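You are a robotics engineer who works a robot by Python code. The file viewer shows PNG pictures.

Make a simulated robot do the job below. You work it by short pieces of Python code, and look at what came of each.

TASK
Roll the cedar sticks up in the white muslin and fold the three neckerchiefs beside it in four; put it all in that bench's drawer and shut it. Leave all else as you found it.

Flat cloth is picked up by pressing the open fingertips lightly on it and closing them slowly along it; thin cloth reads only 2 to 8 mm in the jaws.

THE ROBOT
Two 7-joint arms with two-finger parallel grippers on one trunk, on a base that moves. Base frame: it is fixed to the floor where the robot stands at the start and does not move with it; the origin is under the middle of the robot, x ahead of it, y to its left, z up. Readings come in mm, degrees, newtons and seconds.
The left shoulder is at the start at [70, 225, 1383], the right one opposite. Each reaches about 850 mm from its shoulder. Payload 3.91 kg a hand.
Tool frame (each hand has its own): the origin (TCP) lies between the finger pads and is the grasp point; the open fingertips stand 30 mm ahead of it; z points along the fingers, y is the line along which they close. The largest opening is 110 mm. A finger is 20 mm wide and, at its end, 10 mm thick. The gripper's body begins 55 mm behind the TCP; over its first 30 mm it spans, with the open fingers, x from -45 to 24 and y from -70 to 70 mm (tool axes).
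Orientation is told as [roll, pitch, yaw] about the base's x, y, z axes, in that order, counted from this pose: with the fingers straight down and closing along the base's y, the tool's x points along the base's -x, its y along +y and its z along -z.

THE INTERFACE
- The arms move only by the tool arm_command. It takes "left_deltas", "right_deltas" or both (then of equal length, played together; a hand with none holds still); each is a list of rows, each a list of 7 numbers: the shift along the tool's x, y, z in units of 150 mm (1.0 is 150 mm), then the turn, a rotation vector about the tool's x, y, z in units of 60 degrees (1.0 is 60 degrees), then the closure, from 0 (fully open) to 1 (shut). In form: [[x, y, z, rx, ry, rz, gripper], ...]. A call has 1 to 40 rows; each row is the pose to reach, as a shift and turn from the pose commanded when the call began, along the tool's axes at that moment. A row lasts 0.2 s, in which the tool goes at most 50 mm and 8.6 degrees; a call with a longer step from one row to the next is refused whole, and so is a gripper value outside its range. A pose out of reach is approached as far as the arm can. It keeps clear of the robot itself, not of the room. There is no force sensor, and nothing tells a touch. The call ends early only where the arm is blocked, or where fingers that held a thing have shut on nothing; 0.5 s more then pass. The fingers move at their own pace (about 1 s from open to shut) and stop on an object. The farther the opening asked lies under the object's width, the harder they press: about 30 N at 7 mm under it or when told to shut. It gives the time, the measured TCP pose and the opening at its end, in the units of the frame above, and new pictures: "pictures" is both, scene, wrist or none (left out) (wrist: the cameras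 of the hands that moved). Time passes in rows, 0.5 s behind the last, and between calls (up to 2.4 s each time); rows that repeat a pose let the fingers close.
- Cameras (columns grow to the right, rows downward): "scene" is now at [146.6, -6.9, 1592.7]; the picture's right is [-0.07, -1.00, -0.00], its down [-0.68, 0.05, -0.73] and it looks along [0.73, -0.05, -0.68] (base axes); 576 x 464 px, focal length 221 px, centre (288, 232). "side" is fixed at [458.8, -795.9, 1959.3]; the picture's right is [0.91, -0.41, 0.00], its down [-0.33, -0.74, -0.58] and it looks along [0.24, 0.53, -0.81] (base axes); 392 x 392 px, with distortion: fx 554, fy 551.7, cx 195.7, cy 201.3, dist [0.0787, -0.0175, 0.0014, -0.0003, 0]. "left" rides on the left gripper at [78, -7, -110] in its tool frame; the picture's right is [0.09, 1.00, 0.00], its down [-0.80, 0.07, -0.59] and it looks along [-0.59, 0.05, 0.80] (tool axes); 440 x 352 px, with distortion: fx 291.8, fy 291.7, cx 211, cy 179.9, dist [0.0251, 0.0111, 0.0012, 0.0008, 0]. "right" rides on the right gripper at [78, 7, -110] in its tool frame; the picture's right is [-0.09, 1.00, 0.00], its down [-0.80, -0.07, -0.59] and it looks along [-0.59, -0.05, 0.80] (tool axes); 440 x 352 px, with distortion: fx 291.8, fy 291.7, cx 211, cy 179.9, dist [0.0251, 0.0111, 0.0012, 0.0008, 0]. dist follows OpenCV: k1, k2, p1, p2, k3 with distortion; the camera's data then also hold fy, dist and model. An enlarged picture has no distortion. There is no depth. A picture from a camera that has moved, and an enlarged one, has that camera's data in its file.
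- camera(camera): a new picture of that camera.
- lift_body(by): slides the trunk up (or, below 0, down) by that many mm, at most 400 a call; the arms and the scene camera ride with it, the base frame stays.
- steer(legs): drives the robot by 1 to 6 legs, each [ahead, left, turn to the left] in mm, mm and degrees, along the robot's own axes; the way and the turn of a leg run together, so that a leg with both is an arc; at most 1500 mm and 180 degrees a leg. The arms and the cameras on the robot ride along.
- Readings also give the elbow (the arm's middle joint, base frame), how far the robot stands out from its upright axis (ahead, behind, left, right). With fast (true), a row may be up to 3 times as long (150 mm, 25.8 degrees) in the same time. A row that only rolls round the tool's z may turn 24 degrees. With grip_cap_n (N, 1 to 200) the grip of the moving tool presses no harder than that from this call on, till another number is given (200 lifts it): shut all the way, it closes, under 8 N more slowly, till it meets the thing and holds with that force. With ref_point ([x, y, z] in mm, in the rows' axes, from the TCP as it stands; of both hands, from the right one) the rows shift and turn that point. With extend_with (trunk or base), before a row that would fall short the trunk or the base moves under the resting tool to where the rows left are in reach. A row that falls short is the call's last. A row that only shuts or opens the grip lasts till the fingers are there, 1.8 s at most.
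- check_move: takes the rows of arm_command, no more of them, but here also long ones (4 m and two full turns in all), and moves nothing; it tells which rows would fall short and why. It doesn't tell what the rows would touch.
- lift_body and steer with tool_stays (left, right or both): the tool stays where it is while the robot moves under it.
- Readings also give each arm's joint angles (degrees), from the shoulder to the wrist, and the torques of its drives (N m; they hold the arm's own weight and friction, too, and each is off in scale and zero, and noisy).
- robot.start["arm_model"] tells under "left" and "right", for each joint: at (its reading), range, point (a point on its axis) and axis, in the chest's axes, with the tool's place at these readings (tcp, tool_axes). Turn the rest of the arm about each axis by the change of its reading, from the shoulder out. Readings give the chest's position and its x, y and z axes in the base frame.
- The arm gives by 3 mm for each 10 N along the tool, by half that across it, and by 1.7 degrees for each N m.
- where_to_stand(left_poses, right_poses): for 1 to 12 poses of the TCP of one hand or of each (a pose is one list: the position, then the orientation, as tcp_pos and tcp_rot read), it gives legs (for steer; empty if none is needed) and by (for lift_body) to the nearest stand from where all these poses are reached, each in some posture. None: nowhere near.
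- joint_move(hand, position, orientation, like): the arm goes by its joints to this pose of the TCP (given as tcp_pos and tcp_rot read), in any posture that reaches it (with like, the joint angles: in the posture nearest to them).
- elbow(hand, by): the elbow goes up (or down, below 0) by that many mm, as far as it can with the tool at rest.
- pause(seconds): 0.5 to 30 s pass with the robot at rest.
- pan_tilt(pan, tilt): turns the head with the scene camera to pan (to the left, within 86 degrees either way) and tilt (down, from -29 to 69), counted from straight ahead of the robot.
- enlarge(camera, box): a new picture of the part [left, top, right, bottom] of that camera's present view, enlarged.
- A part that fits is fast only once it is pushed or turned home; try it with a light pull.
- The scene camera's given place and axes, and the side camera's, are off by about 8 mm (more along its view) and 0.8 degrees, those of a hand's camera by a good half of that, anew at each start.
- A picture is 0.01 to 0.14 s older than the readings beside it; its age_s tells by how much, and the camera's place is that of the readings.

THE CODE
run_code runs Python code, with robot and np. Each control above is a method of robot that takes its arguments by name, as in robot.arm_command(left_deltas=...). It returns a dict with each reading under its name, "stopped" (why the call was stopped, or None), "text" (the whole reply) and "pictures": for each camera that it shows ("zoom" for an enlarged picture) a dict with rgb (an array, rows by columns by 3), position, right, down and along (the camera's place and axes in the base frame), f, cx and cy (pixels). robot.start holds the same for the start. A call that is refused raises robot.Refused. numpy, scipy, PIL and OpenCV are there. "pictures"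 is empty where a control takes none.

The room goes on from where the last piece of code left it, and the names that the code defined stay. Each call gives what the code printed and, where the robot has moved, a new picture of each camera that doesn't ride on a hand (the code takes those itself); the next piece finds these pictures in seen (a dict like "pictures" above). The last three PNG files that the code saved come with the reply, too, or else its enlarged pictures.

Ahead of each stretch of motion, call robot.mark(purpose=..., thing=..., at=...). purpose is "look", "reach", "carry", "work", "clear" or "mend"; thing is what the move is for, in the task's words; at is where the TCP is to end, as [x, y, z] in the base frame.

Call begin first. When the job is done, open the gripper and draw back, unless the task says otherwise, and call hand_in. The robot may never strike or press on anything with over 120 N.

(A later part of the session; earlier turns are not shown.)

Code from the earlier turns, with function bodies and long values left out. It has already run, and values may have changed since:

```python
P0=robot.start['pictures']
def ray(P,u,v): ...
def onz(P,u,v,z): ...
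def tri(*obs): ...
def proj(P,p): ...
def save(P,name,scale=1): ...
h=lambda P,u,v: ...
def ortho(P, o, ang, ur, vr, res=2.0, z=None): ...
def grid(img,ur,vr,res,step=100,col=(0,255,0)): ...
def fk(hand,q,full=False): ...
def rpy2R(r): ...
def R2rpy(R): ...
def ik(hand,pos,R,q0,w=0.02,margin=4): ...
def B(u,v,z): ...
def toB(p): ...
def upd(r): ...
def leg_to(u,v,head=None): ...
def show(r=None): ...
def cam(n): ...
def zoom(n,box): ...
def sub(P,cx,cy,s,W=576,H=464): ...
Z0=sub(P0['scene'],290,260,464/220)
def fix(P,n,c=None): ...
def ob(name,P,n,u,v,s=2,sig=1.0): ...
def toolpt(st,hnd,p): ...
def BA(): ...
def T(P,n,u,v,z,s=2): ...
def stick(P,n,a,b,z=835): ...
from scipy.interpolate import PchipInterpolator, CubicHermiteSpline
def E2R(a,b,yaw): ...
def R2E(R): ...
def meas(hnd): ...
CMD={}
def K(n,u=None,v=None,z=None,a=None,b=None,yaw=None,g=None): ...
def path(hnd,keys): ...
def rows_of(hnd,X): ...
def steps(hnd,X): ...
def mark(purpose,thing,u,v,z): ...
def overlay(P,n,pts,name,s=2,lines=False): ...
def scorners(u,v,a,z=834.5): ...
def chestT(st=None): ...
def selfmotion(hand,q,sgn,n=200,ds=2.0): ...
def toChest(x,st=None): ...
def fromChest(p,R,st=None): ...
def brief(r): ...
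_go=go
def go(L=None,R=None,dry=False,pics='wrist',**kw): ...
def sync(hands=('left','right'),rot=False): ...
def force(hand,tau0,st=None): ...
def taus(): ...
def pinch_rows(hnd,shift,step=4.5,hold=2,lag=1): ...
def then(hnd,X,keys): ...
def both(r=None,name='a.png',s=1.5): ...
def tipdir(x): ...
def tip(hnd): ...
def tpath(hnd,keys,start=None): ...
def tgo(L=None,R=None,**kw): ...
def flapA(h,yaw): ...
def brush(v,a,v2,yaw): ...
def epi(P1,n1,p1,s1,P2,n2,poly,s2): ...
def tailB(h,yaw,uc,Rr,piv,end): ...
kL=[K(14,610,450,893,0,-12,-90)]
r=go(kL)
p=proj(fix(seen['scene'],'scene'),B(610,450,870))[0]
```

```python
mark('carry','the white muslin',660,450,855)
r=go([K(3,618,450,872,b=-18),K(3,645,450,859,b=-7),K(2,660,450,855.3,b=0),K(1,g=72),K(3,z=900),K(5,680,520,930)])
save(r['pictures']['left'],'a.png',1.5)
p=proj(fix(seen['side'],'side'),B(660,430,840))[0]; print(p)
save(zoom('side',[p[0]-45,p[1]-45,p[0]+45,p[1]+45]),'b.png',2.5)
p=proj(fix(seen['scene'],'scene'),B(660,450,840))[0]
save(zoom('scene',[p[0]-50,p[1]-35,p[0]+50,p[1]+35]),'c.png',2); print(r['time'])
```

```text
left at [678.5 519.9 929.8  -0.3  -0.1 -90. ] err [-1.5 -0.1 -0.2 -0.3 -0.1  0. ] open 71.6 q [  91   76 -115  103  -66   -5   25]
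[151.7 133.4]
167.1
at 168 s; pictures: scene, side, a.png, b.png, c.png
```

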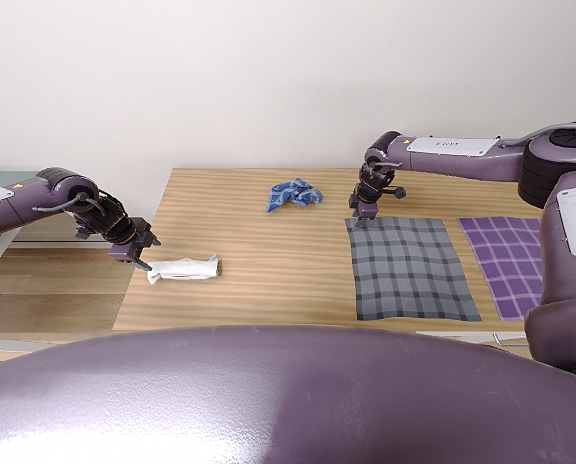

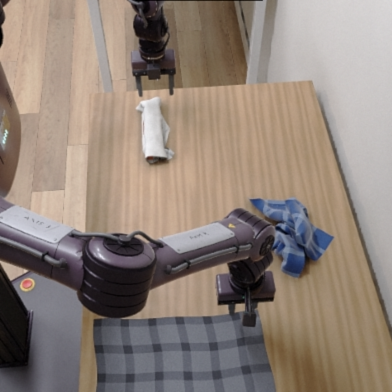

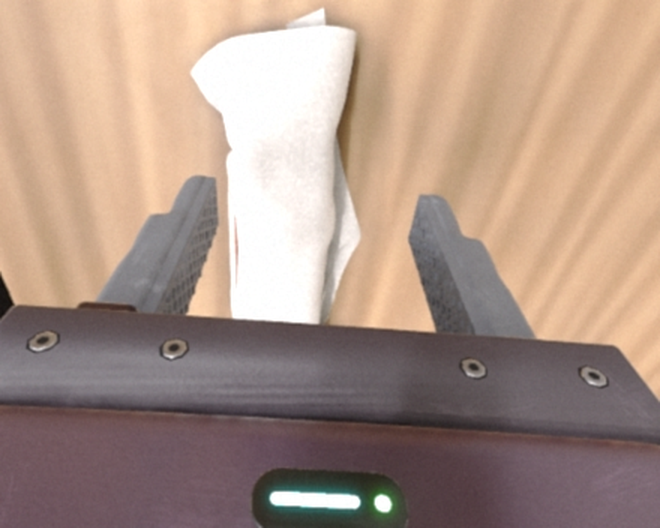

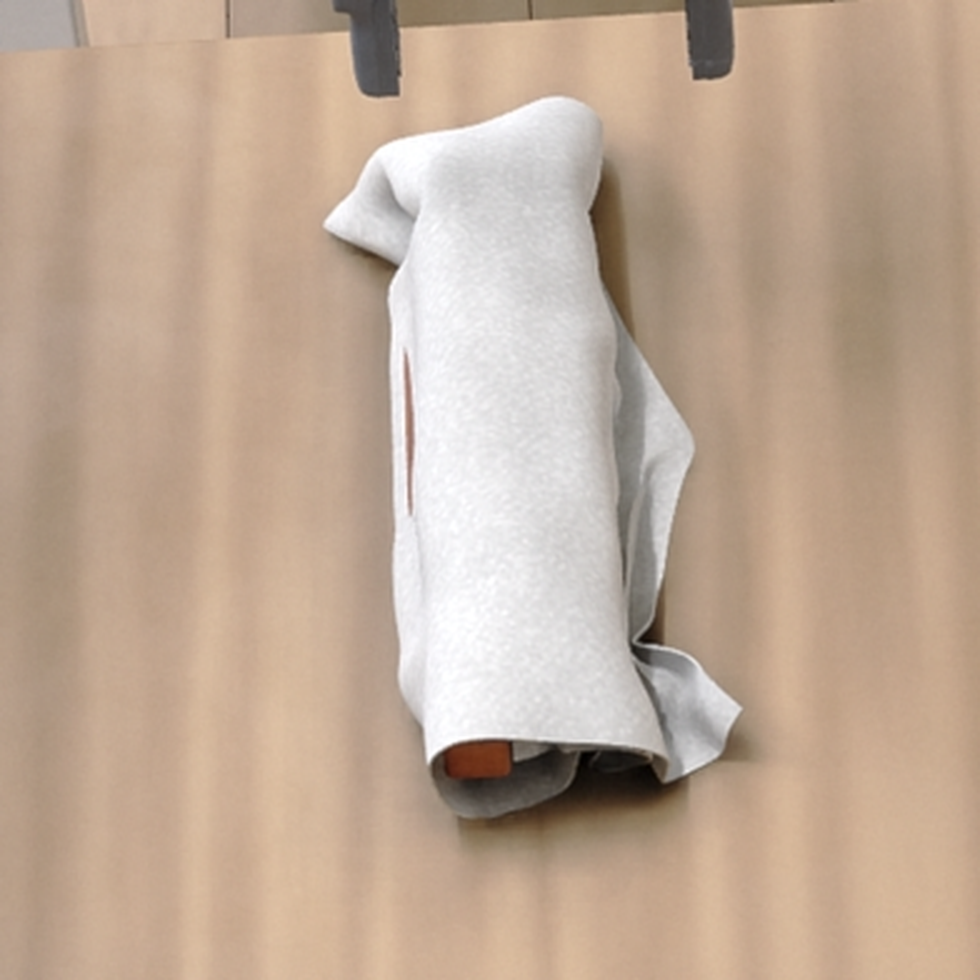

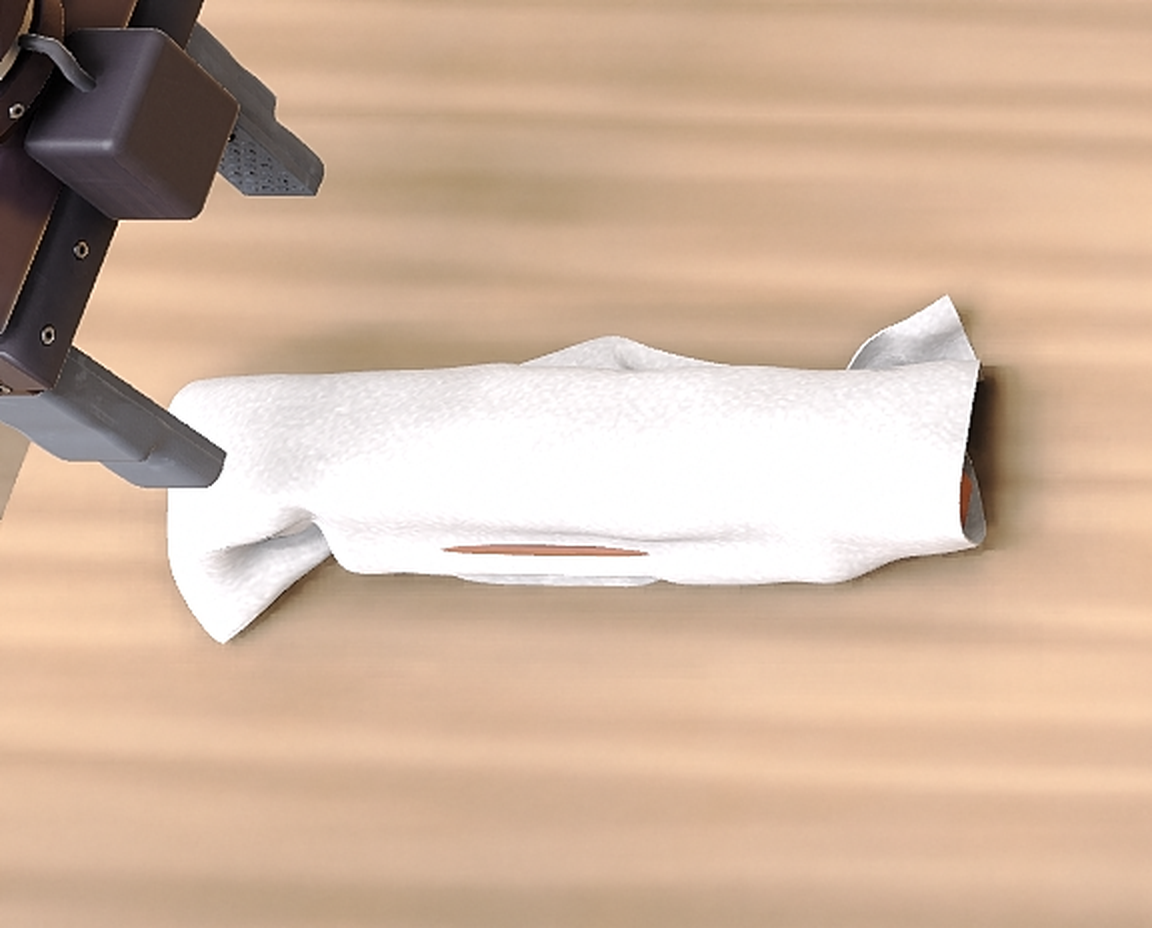

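```python
print('left front foot',toB(onz(fix(Z0,'scene'),152,424,0)), toB(onz(fix(P0['left'],'left'),512/2,108/2,0)))
Zo=zoom('side',[118,88,188,172]); save(Zo,'a.png',2.5)
ZL=zoom('left',[100,0,290,190]); save(ZL,'b.png',2)
Zc2=zoom('scene',[140,245,230,292]); save(Zc2,'c.png',2)
```

```text
left front foot [509.9 579.3   0. ] [511.4 575.5   0. ]
at 168 s; pictures: a.png, b.png, c.png
```

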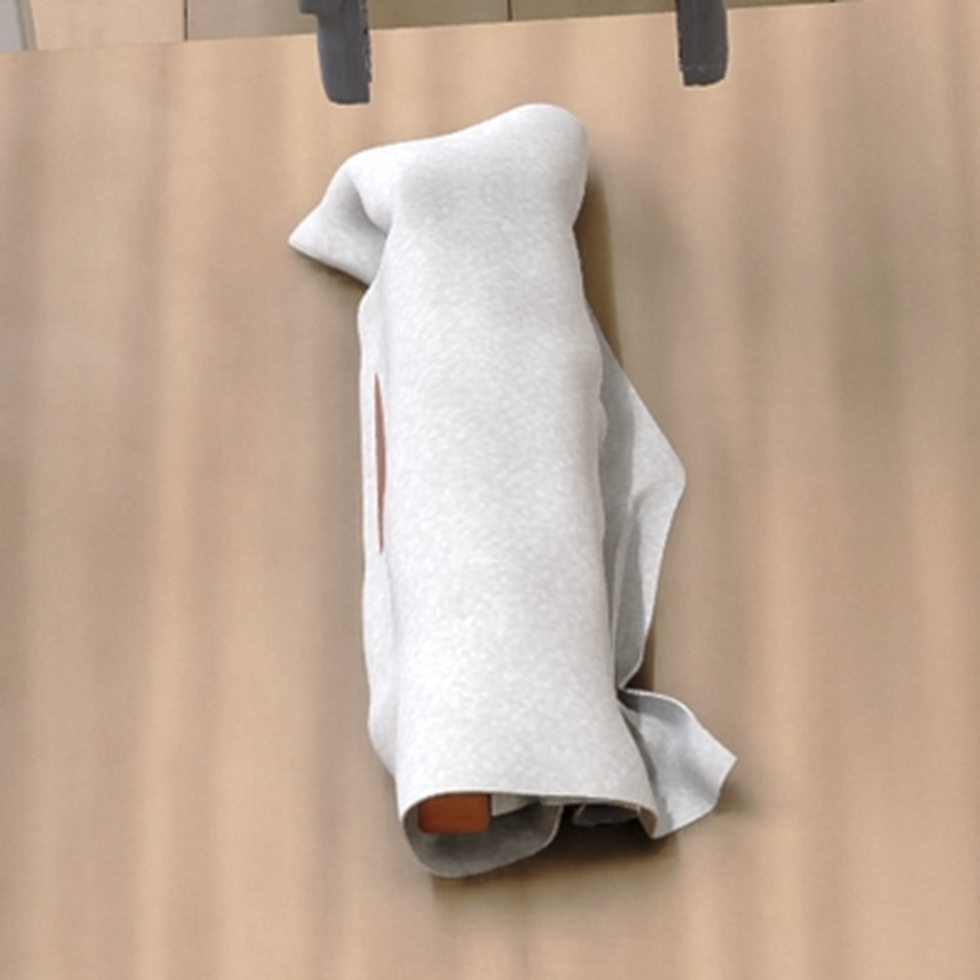

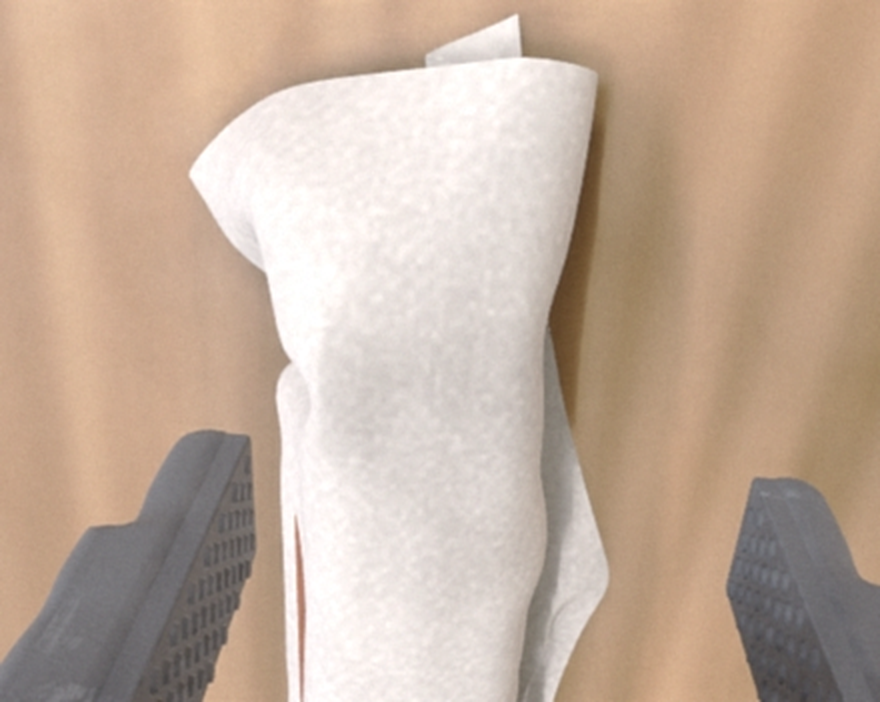

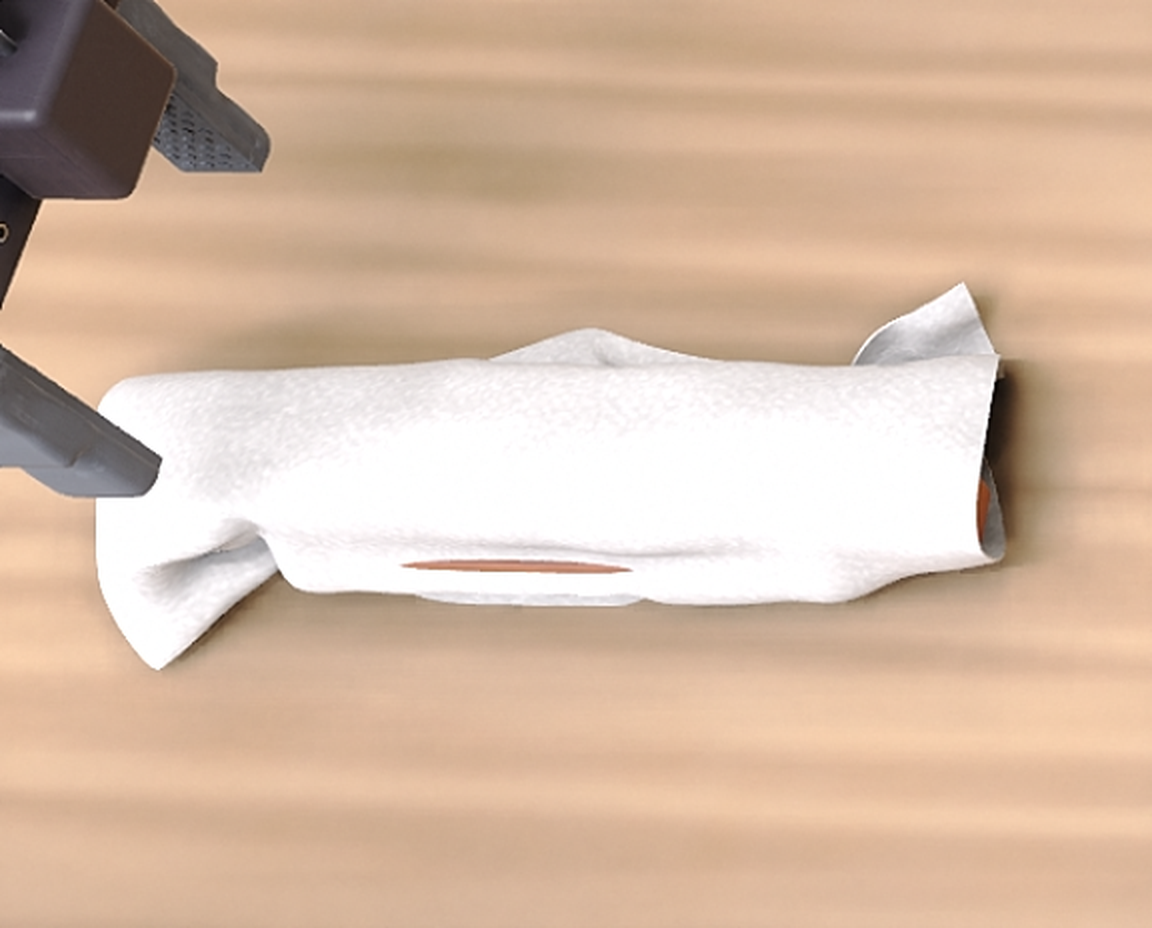

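```python
def tr(*o): 
    p,e=tri(*[(fix(P,n),u/s,v/s) for P,n,u,v,s in o]); return toB(p),np.round(e,1)
print('right corner',tr((Zo,'side',737,760,2.5),(Zc2,'scene',963,283,2)))
print('right flap low',tr((Zo,'side',658,838,2.5),(Zc2,'scene',1003,372,2)))
print('flap inner top',T(Zo,'side',675,697,835,2.5),T(Zo,'side',622,688,830,2.5))
print('mid tail',tr((Zo,'side',686,478,2.5),(Zc2,'scene',592,328,2),(ZL,'left',609,585,2)))
for p in [(518,14),(426,54),(522,57),(426,66)]: print('left corner',T(ZL,'left',*p,823))
print('tube left far',tr((Zo,'side',585,135,2.5),(ZL,'left',597,72,2)), T(ZL,'left',520,57,850))
print('near-left tip',tr((Zo,'side',289,241,2.5),(ZL,'left',190,175,2),(Zc2,'scene',158,669,2)))
print('mouth top',T(Zo,'side',520,792,850,2.5),T(Zo,'side',652,805,845,2.5))
```

```text
right corner (array([718. , 360.8, 834.1]), array([0.6, 0.6]))
right flap low (array([698.9, 350.8, 819.9]), array([0.6, 0.6]))
flap inner top [704.4 379.4 835. ] [692.3 387.3 830. ]
mid tail (array([710.3, 460.4, 822.2]), array([1. , 1.4, 1. ]))
left corner [677.9 575.2 823. ]
left corner [662.3 567.7 823. ]
left corner [679.2 568.7 823. ]
left corner [662.4 565.8 823. ]
tube left far (array([691.4, 568.4, 829.9]), array([0.7, 0.7])) [678.  572.2 850. ]
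near-left tip (array([617.2, 544.7, 822.6]), array([0.7, 2. , 1.8]))
mouth top [668.3 340.8 850. ] [697.7 339.1 845. ]
at 168 s; pictures: none, as the robot has not moved
```

```python
sync()
kL=[K(13,703,462,890,0,0,-175,30),K(4,702.5,458,862,0,0,-180),K(3,z=849.8)]
go(kL,dry=True)
mark('mend','the white muslin',702.5,458,850)
t0=taus(); r=go(kL); save(r['pictures']['left'],'a.png',1.5)
X=pinch_rows('left',(0,0),step=5)
X=then('left',X,[K(3,712,z=885),K(4,750,z=905),K(4,790,z=875),K(2,797,z=856)])
go(X,dry=True)
```

```text
20 rows {'left': (np.float64(7.9), np.float64(9.3))}
every row is in reach
Traceback (most recent call last):
  File "code63", line 6, in <module>
    t0=taus(); r=go(kL); save(r['pictures']['left'],'a.png',1.5)
                 ~~^^^^
  File "code22", line 5, in go
    r=_go(L,R,dry,pics,**kw)
  File "code13", line 38, in go
    r=upd(robot.arm_command(**args,**kw))
          ~~~~~~~~~~~~~~~~~^^^^^^^^^^^^^
Refused: row 6 steps farther than a row can; nothing moved
at 168 s; pictures: scene, side
```

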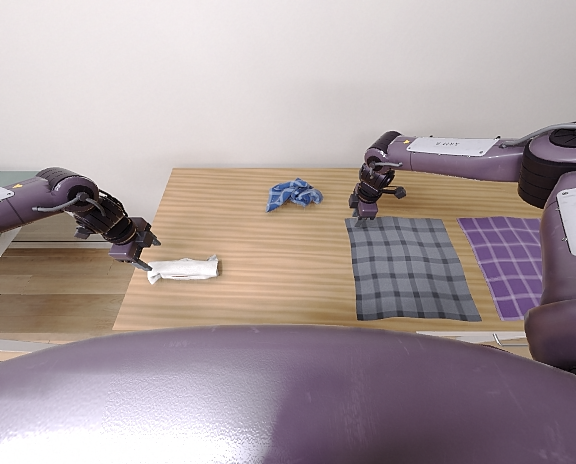

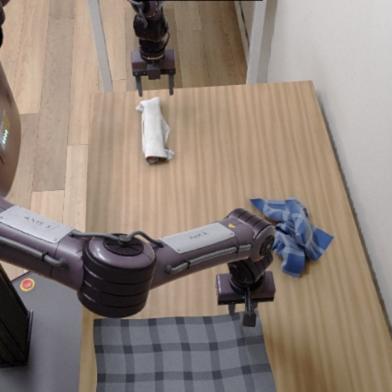

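```python
def stretch(hnd,X,N):
    Y=np.vstack([CMD[hnd],X]); t=np.linspace(0,len(X),N+1)[1:]
    Z=PchipInterpolator(np.arange(len(Y)),Y)(t); return Z
def go(L=None,R=None,dry=False,pics='wrist',**kw):
    Xs={h:(k if isinstance(k,np.ndarray) else path(h,k)) for h,k in(('left',L),('right',R)) if k is not None}
    N=max(len(x) for x in Xs.values())
    for h in Xs: Xs[h]=np.vstack([Xs[h]]+[Xs[h][-1:]]*(N-len(Xs[h])))
    f=max(max(steps(h,x)[0]/48.,steps(h,x)[1]/8.3) for h,x in Xs.items())
    if f>1 and not kw.get('fast'):
        N=int(np.ceil(N*f)); Xs={h:stretch(h,x,N) for h,x in Xs.items()}; print('stretched to',N)
    if dry and N>40:
        idx=np.unique(np.linspace(0,N-1,40).round().astype(int)); print('(sub-sampled from',N,')'); return _go(*[Xs[h][idx] if h in Xs else None for h in('left','right')],dry=True)
    r=None
    for s in range(0,N,40):
        r=_go(*[Xs[h][s:s+40] if h in Xs else None for h in('left','right')],dry,pics,**kw)
        if r is not None and ('out of reach' in r['text'] or r['stopped']):
            brief(r); sync(list(Xs),rot=True); r['short']=True; break
    return r
r=go([K(15,703,462,890,0,0,-175,30),K(4,702.5,458,862,0,0,-180),K(3,z=849.8)]); save(r['pictures']['left'],'a.png',1.5)
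X=pinch_rows('left',(0,0),step=5)
X=then('left',X,[K(3,712,z=885),K(4,750,z=905),K(4,790,z=875),K(2,797,z=856)])
go(X,dry=True)
```

```text
left at [703.4 457.2 851.3  -0.   -0.2 179.9] err [  0.9  -0.8   1.5  -0.   -0.2 359.9] open 29.7 q [  83   59 -122   94  -52   -6  -56]
21 rows {'left': (np.float64(15.8), np.float64(0.0))}
every row is in reach
at 173 s; pictures: scene, side, a.png
```

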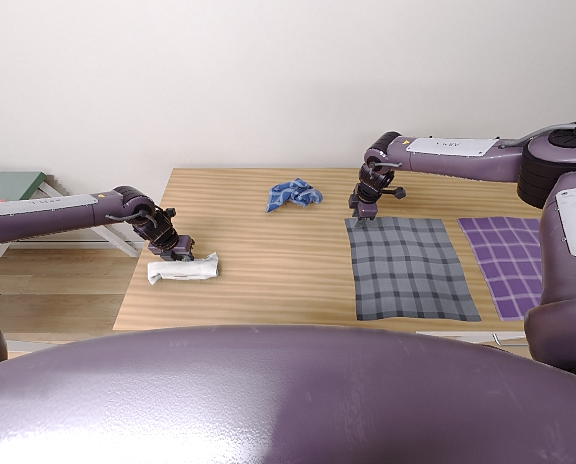

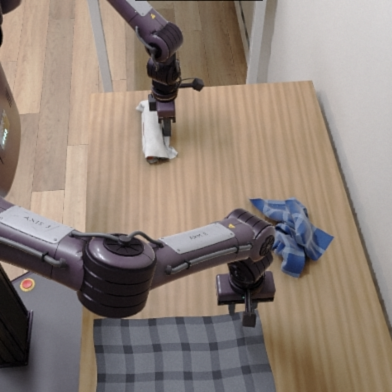

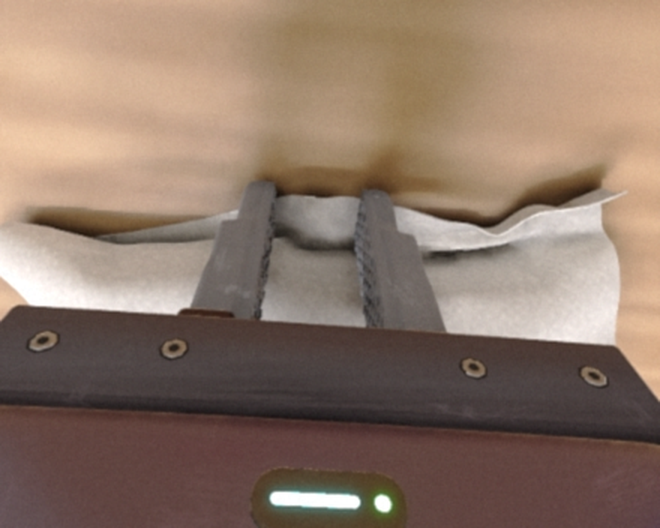

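```python
mark('mend','the white muslin',797,458,856)
r=go(X); save(r['pictures']['left'],'a.png',1.5)
print('opening',r['left_opening'])
def look(cam_,u,v,z=825,w=55,h=None,name='b.png',s=2):
    P=cam(cam_); p=proj(fix(P,cam_),B(u,v,z))[0]; H,W=P['rgb'].shape[:2]; h=h or w*H/W
    x=np.clip(p[0],w,W-w); y=np.clip(p[1],h,H-h)
    Z=zoom(cam_,[x-w,y-h,x+w,y+h]); save(Z,name,s); return Z
Zo=look('side',730,450,w=55,name='b.png',s=2); Zc2=look('scene',730,450,w=60,name='c.png',s=1.5)
```

```text
left at [797.7 457.1 855.9  -0.1  -0.1 179.8] err [  0.7  -0.9  -0.1  -0.1  -0.1 359.8] open 7.3 q [  83   45 -120   72  -55    5  -60]
opening 7.3
at 185 s; pictures: scene, side, a.png, b.png, c.png
```

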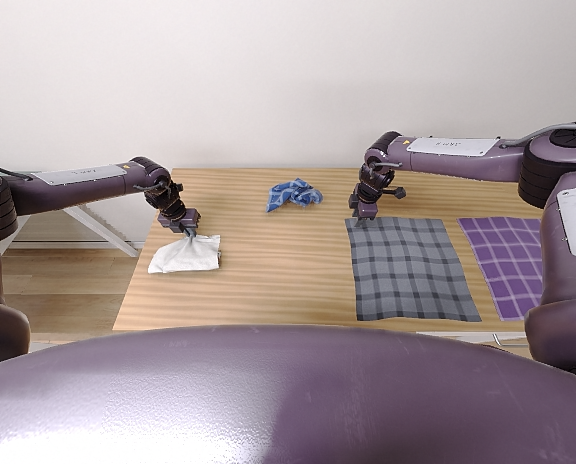

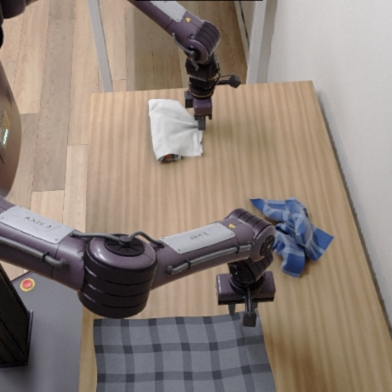

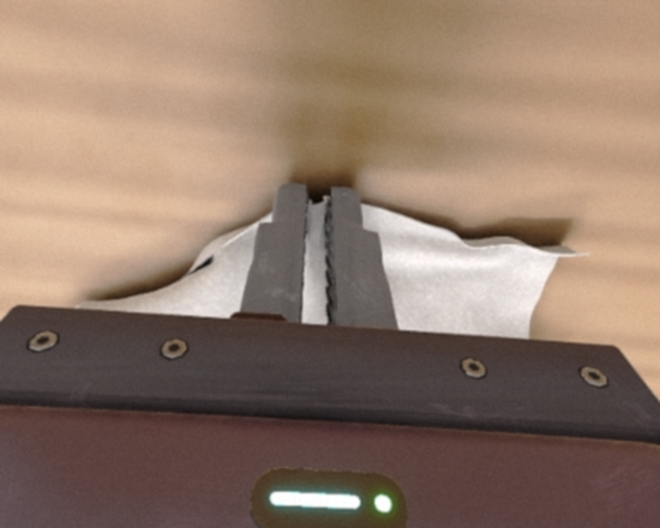

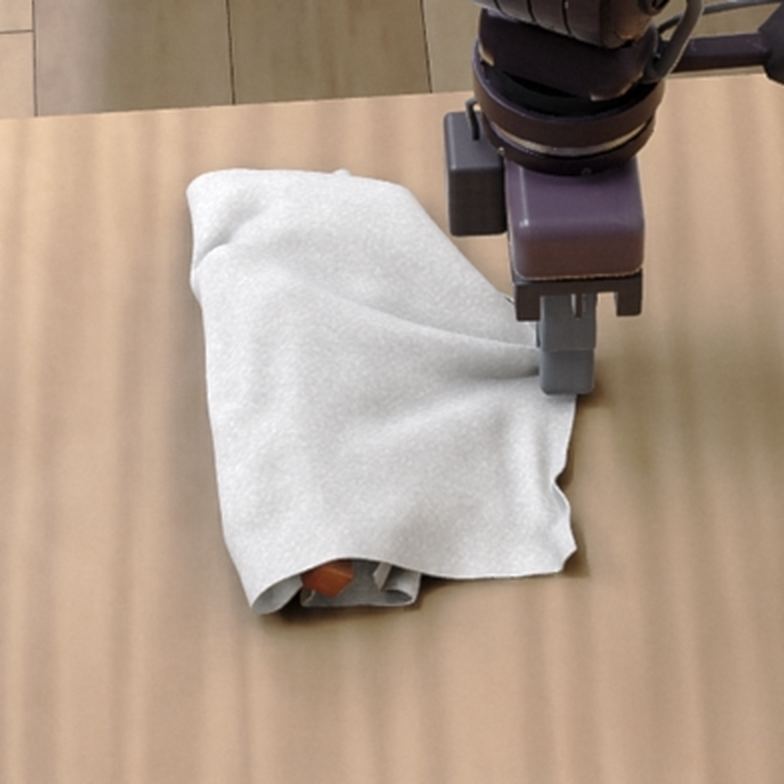

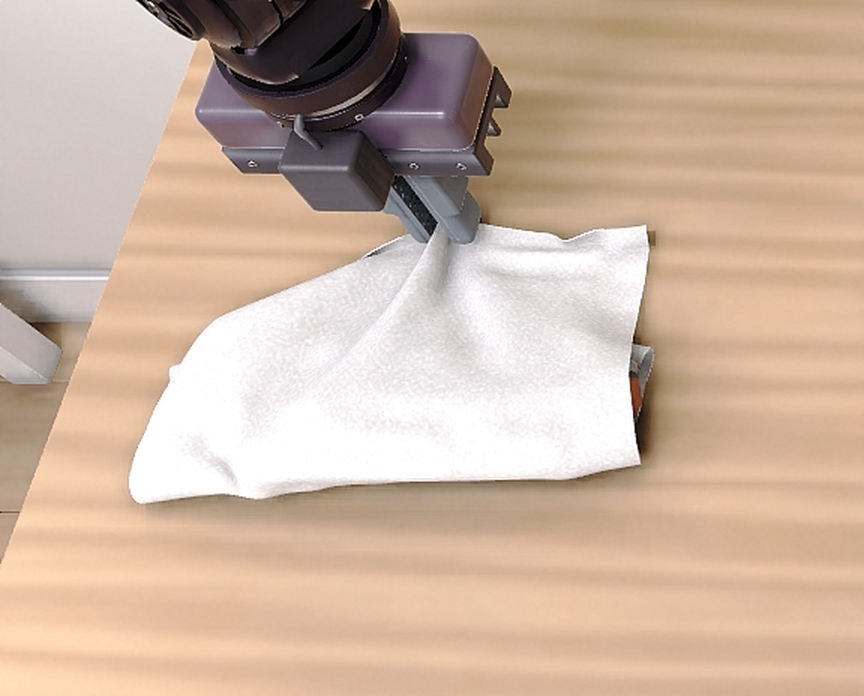

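```python
mark('mend','the white muslin',797,457,856)
r=upd(robot.steer(legs=[leg_to(277,260)],tool_stays='left')); show(r); brief(r); sync()
Zo=look('side',730,450,w=55,name='b.png',s=2); Zc2=look('scene',730,450,w=60,name='c.png',s=1.5)
```

```text
left [797.4 453.5 856.2] [   0.     0.1 -179.8] open 7.3 q [  80.   30. -113.   75.  -60.   -2.  -44.] elb [ 610.  621. 1267.]
right [833.4  24.9 901. ] [ 0.1 -0.1 90.1] open 30.4 q [  90.   31. -123.   73.  -58.    9.   45.] elb [ 616. -107. 1313.]
t 188.0 base [278.8 258.9] -19.2 chest z 1322.3 stopped None
[]
at 188 s; pictures: scene, side, b.png, c.png
```

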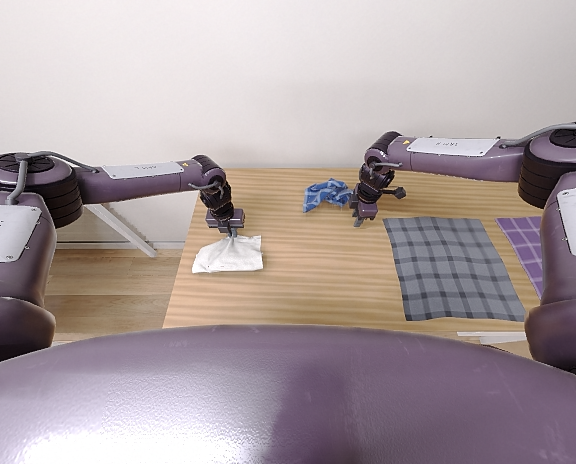

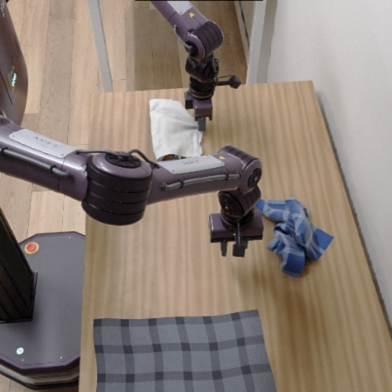

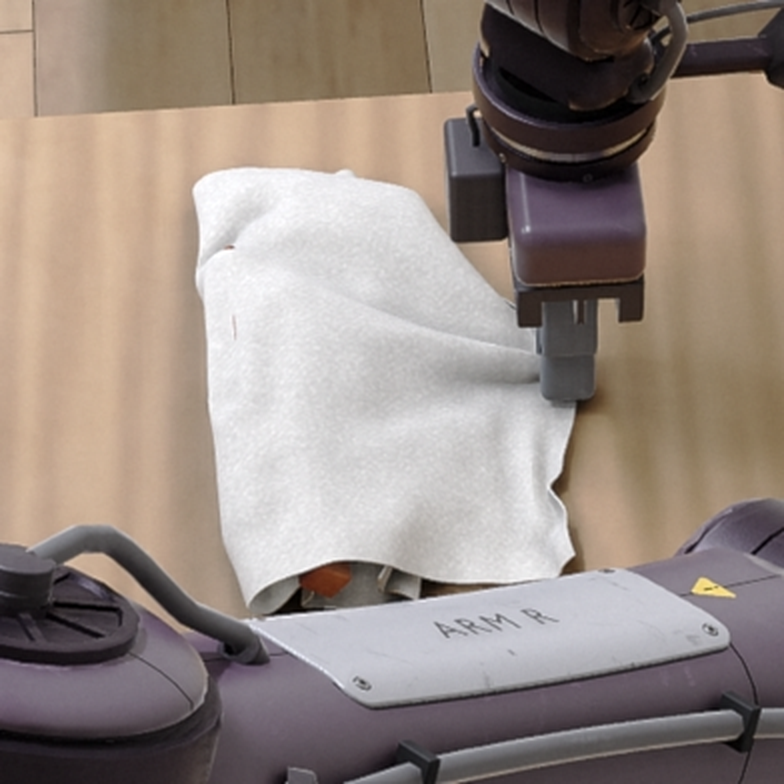

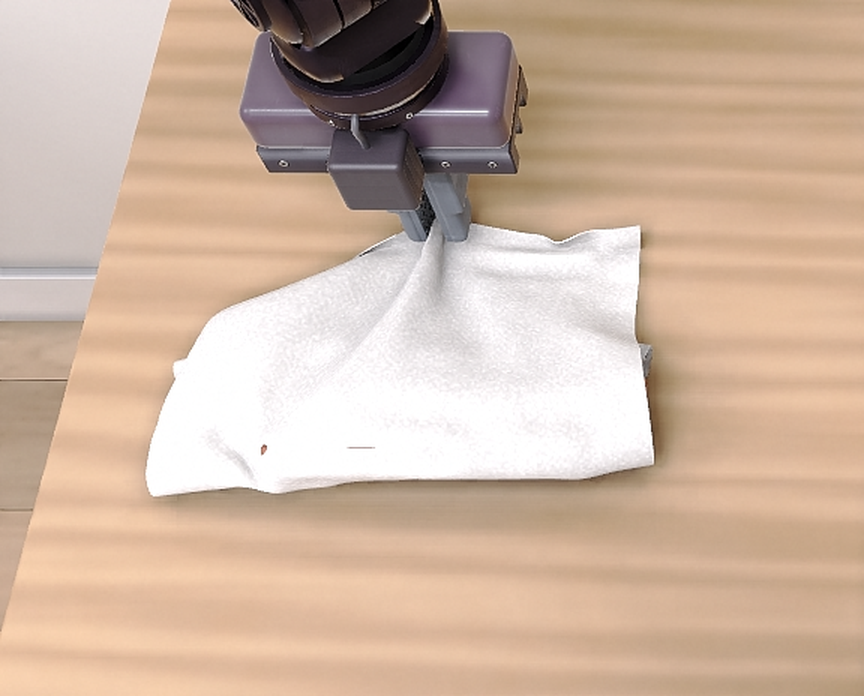

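```python
c,e=tr((Zo,'side',576,556,2),(Zc2,'scene',640,227,1.5)); print(c,e)
print(T(Zc2,'scene',580,233,826,1.5))
kL=[K(10,795,458,828,-22,0,-180)]
kR=[K(10,790,280,865,8,0,90,26),K(4,c[0]-15,c[1]+14,838,8),K(3,z=821.3)]
tgo(kL,kR,dry=True)
```

```text
[793.5 355.5 833.8] [0.1 0.1]
[794.3 386.3 826. ]
17 rows {'left': (np.float64(2.4), np.float64(3.3)), 'right': (np.float64(33.9), np.float64(1.2))}
every row is in reach
at 188 s; pictures: scene, side
```

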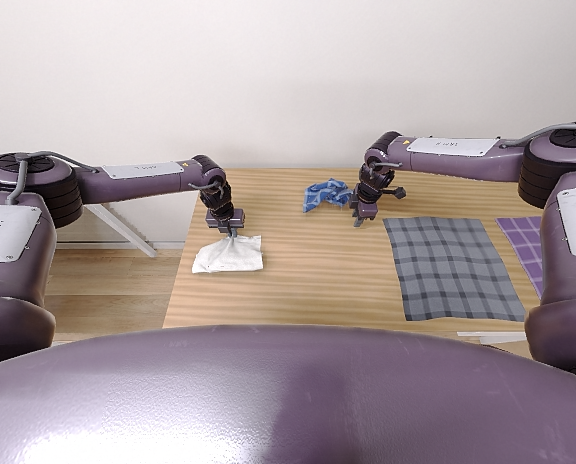

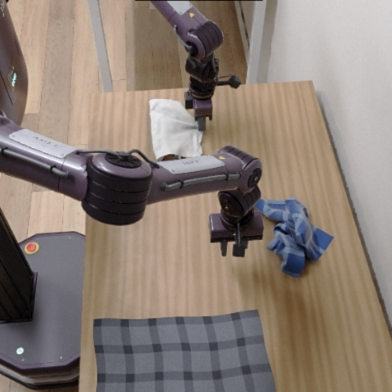

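```python
kR=[K(10,790,280,865,8,0,90,28),K(4,782,369,838,8),K(3,z=821.0)]
mark('mend','the white muslin',782,365,851)
r=tgo(kL,kR,pics=None)
r=go(None,then('right',pinch_rows('right',(0,0),step=5),[K(2,z=CMD['right'][2]+8)]))
kL=[K(5,765,458,905,-22,-12),K(5,760,460,1010,-22,-30),K(6,775,460,1125,-20,-52)]
kR=[K(5,755,368,905,8,-12),K(5,752,370,1010,8,-30),K(6,768,370,1125,10,-52)]
tgo(kL,kR,dry=True)
```

```text
left at [ 795.   469.9  855.7  -22.1    0.1 -179.9] err [ 0.   0.7 -0.1 -0.1  0.1  0.1] open 7.3 q [  75   43 -109   76  -47   14  -56]
right at [782.1 366.3 852.2   7.8   0.2  90. ] err [ 0.1  1.5  1.5 -0.2  0.2  0. ] open 27.1 q [  75  -13 -116   46  -57    8   64]
right at [782.3 365.4 858.6   8.2   0.   90.1] err [ 0.3  0.6 -0.1  0.2  0.   0.1] open 2.0 q [  76  -11 -115   48  -57    7   64]
16 rows {'left': (np.float64(23.9), np.float64(4.8)), 'right': (np.float64(23.7), np.float64(4.8))}
every row is in reach
at 195 s; pictures: scene, side
```

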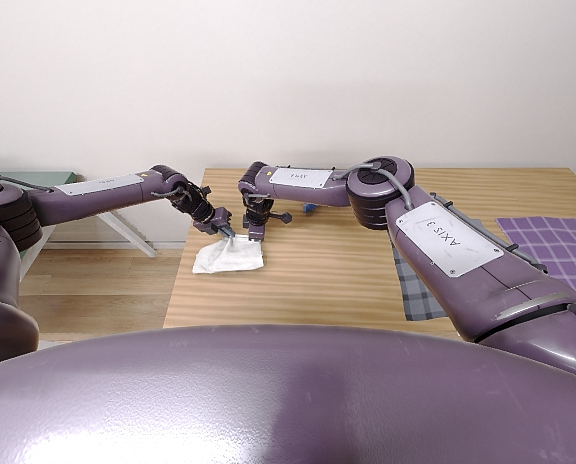

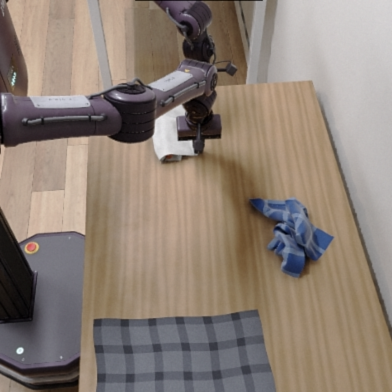

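```python
kL=[K(6,765,458,905,-22,-12),K(8,755,460,1035,-22,-34)]
kR=[K(6,755,368,905,8,-12),K(8,747,370,1035,8,-34)]
mark('mend','the white muslin',740,460,1060)
r=tgo(kL,kR)
Zo=look('side',720,440,900,w=75,name='b.png',s=2); Zc2=look('scene',720,440,880,w=90,name='c.png',s=1.5); both(r,'a.png')
```

```text
left at [ 737.9  469.4 1057.6  -21.9  -33.9 -179.6] err [-0.3  0.1 -0.5  0.1  0.1  0.4] open 7.3 q [ 84  81 -97 132 -41 -21 -44]
right at [ 730.   365.8 1059.2    8.   -33.8   89.8] err [-0.2 -0.8 -0.4 -0.   0.2 -0.2] open 2.0 q [ 102   -3 -106  101  -73  -26  108]
at 200 s; pictures: scene, side, b.png, c.png, a.png
```

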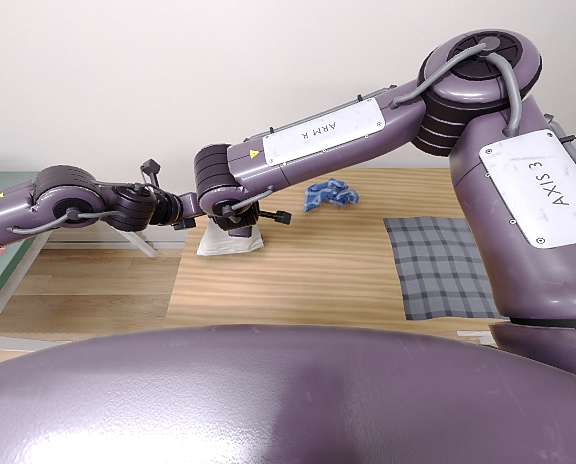

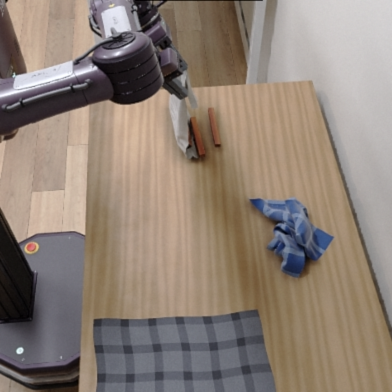

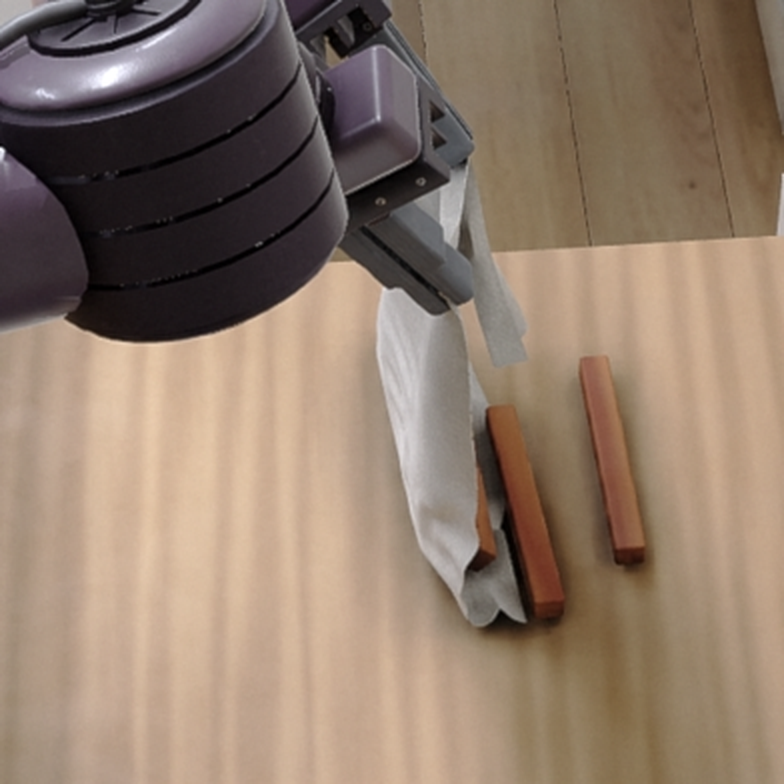

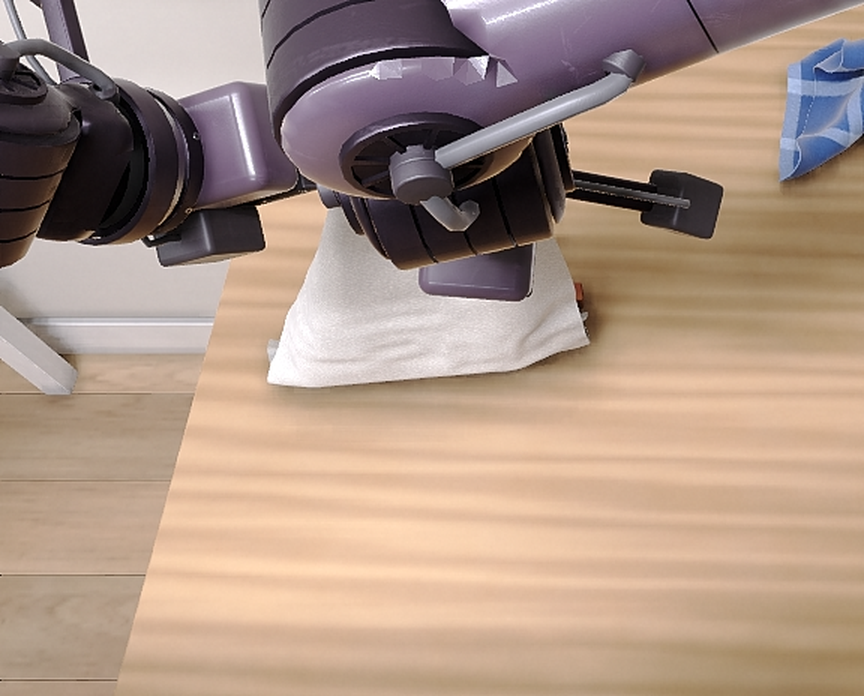

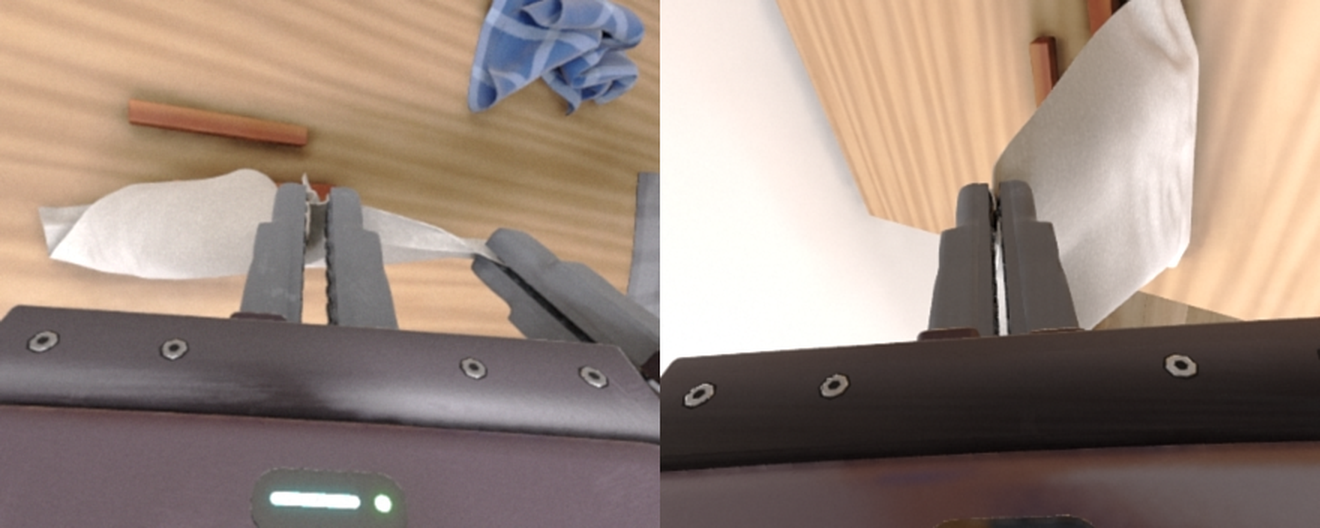

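```python
kL=[K(9,765,460,1135,-20,-52)]
kR=[K(9,758,370,1135,10,-52)]
tgo(kL,kR,dry=True)
mark('mend','the white muslin',742,470,1153)
r=tgo(kL,kR)
Zo=look('side',760,440,900,w=75,name='b.png',s=2); Zc2=look('scene',760,440,900,w=90,name='c.png',s=1.5); both(r,'a.png')
```

```text
9 rows {'left': (np.float64(15.7), np.float64(3.0)), 'right': (np.float64(15.5), np.float64(3.0))}
every row is in reach
left at [ 741.1  466.1 1151.8  -19.9  -52.2 -179.8] err [-0.2 -0.2 -0.6  0.1 -0.2  0.2] open 7.3 q [ 89  86 -92 144 -42 -35 -39]
right at [ 733.8  365.3 1152.8   10.1  -52.    90.3] err [-0.6 -1.5 -0.4  0.1  0.   0.3] open 2.0 q [ 126  -12 -111  110  -74  -24  128]
at 203 s; pictures: scene, side, b.png, c.png, a.png
```

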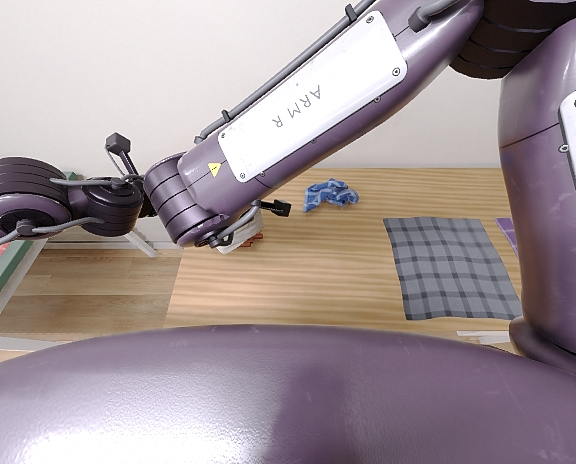

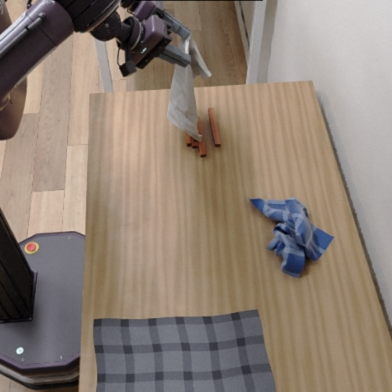

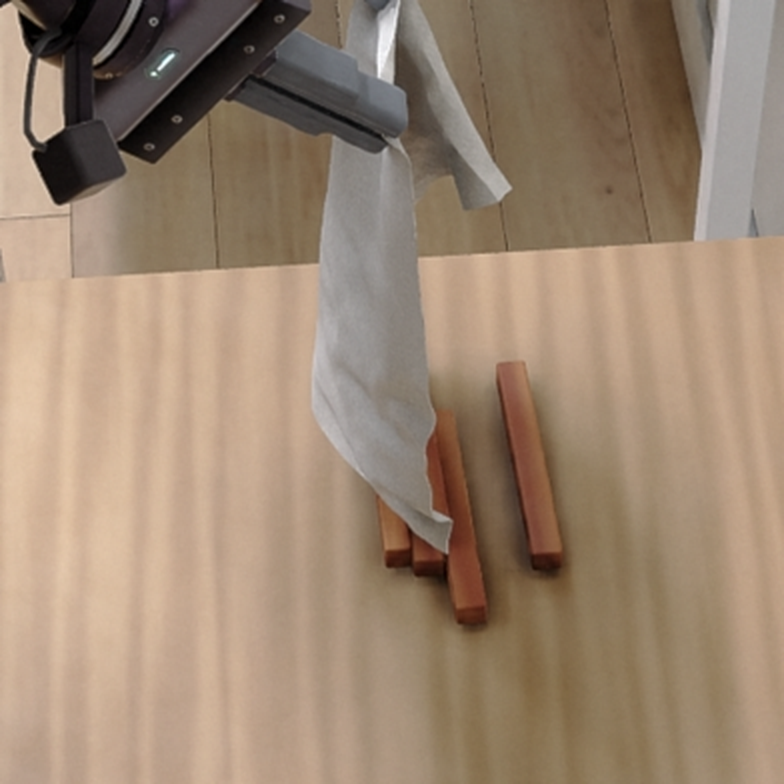

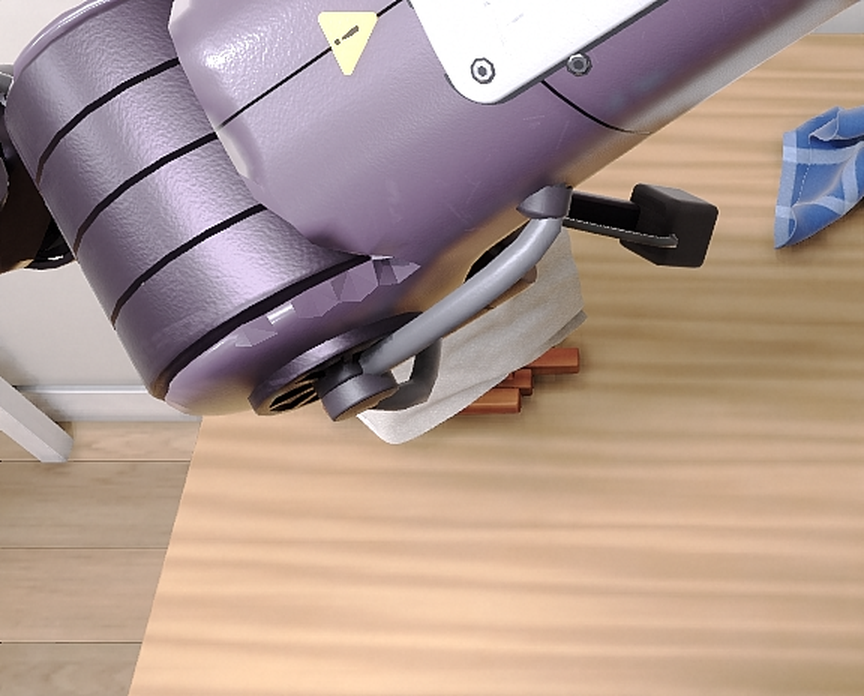

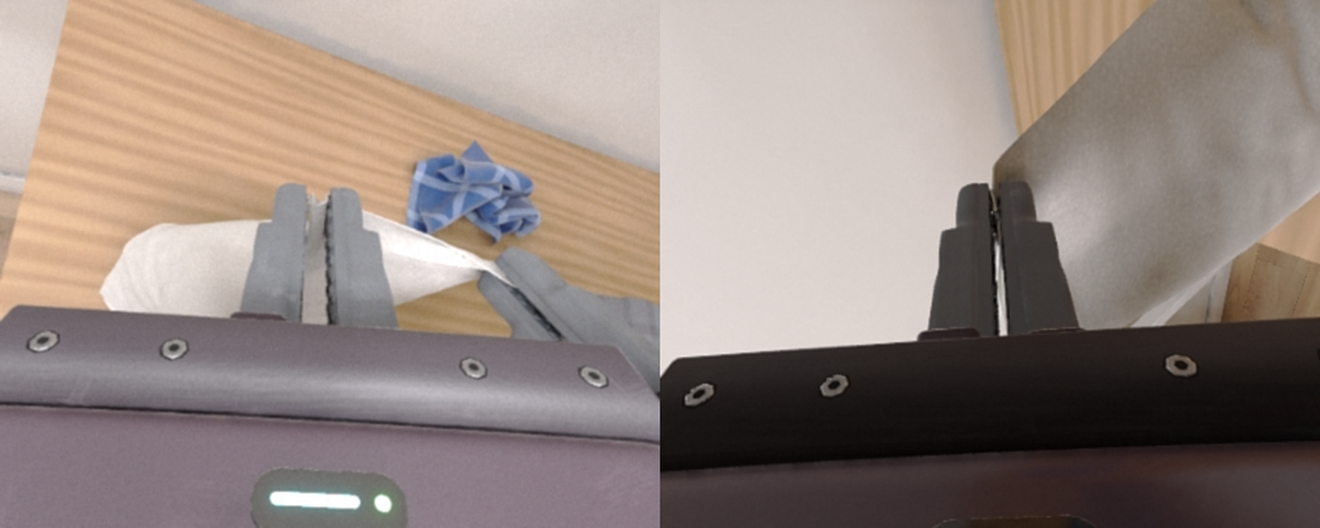

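```python
def lay(v,a,du): return [K(7,835+du,v+70,1130,a,-50),K(4,845+du,v,1100,a,-48),K(4,765+du,v,1015,a,-38),K(4,680+du,v,925,a,-26),K(4,600+du,v,853,a,-12),K(4,548+du,v,829,a,0)]
kL=lay(212,-20,0); kR=lay(121,10,0)
tgo(kL,kR,dry=True)
```

```text
27 rows {'left': (np.float64(36.5), np.float64(3.9)), 'right': (np.float64(37.3), np.float64(3.9))}
every row is in reach
at 204 s; pictures: scene, side
```

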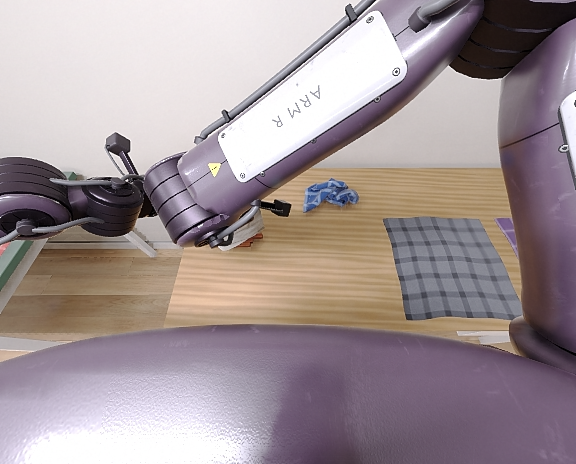

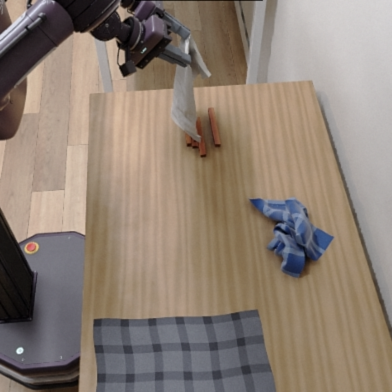

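```python
def lay(v,a): return [K(8,820,v+60,1138,a,-50),K(5,832,v,1110,a,-48),K(4,762,v,1020,a,-38),K(4,680,v,927,a,-26),K(4,600,v,853,a,-12),K(4,548,v,829,a,0)]
mark('mend','the white muslin',548,222,857)
r=tgo(lay(212,-20),lay(121,10))
Zo=look('side',680,200,825,w=90,name='b.png',s=2); Zc2=look('scene',680,200,825,w=90,name='c.png',s=1.5); both(r,'a.png')
```

```text
left at [ 547.5  219.7  857.4  -20.    -0.1 -179.8] err [-0.5 -2.6  0.2  0.  -0.1  0.2] open 7.3 q [  66   22 -113  111  -44  -29  -15]
right at [547.1 113.7 858.5  10.3   0.   90.1] err [-0.9 -2.1 -0.   0.3  0.   0.1] open 2.0 q [  76   51 -124  124  -44  -27   60]
at 210 s; pictures: scene, side, b.png, c.png, a.png
```

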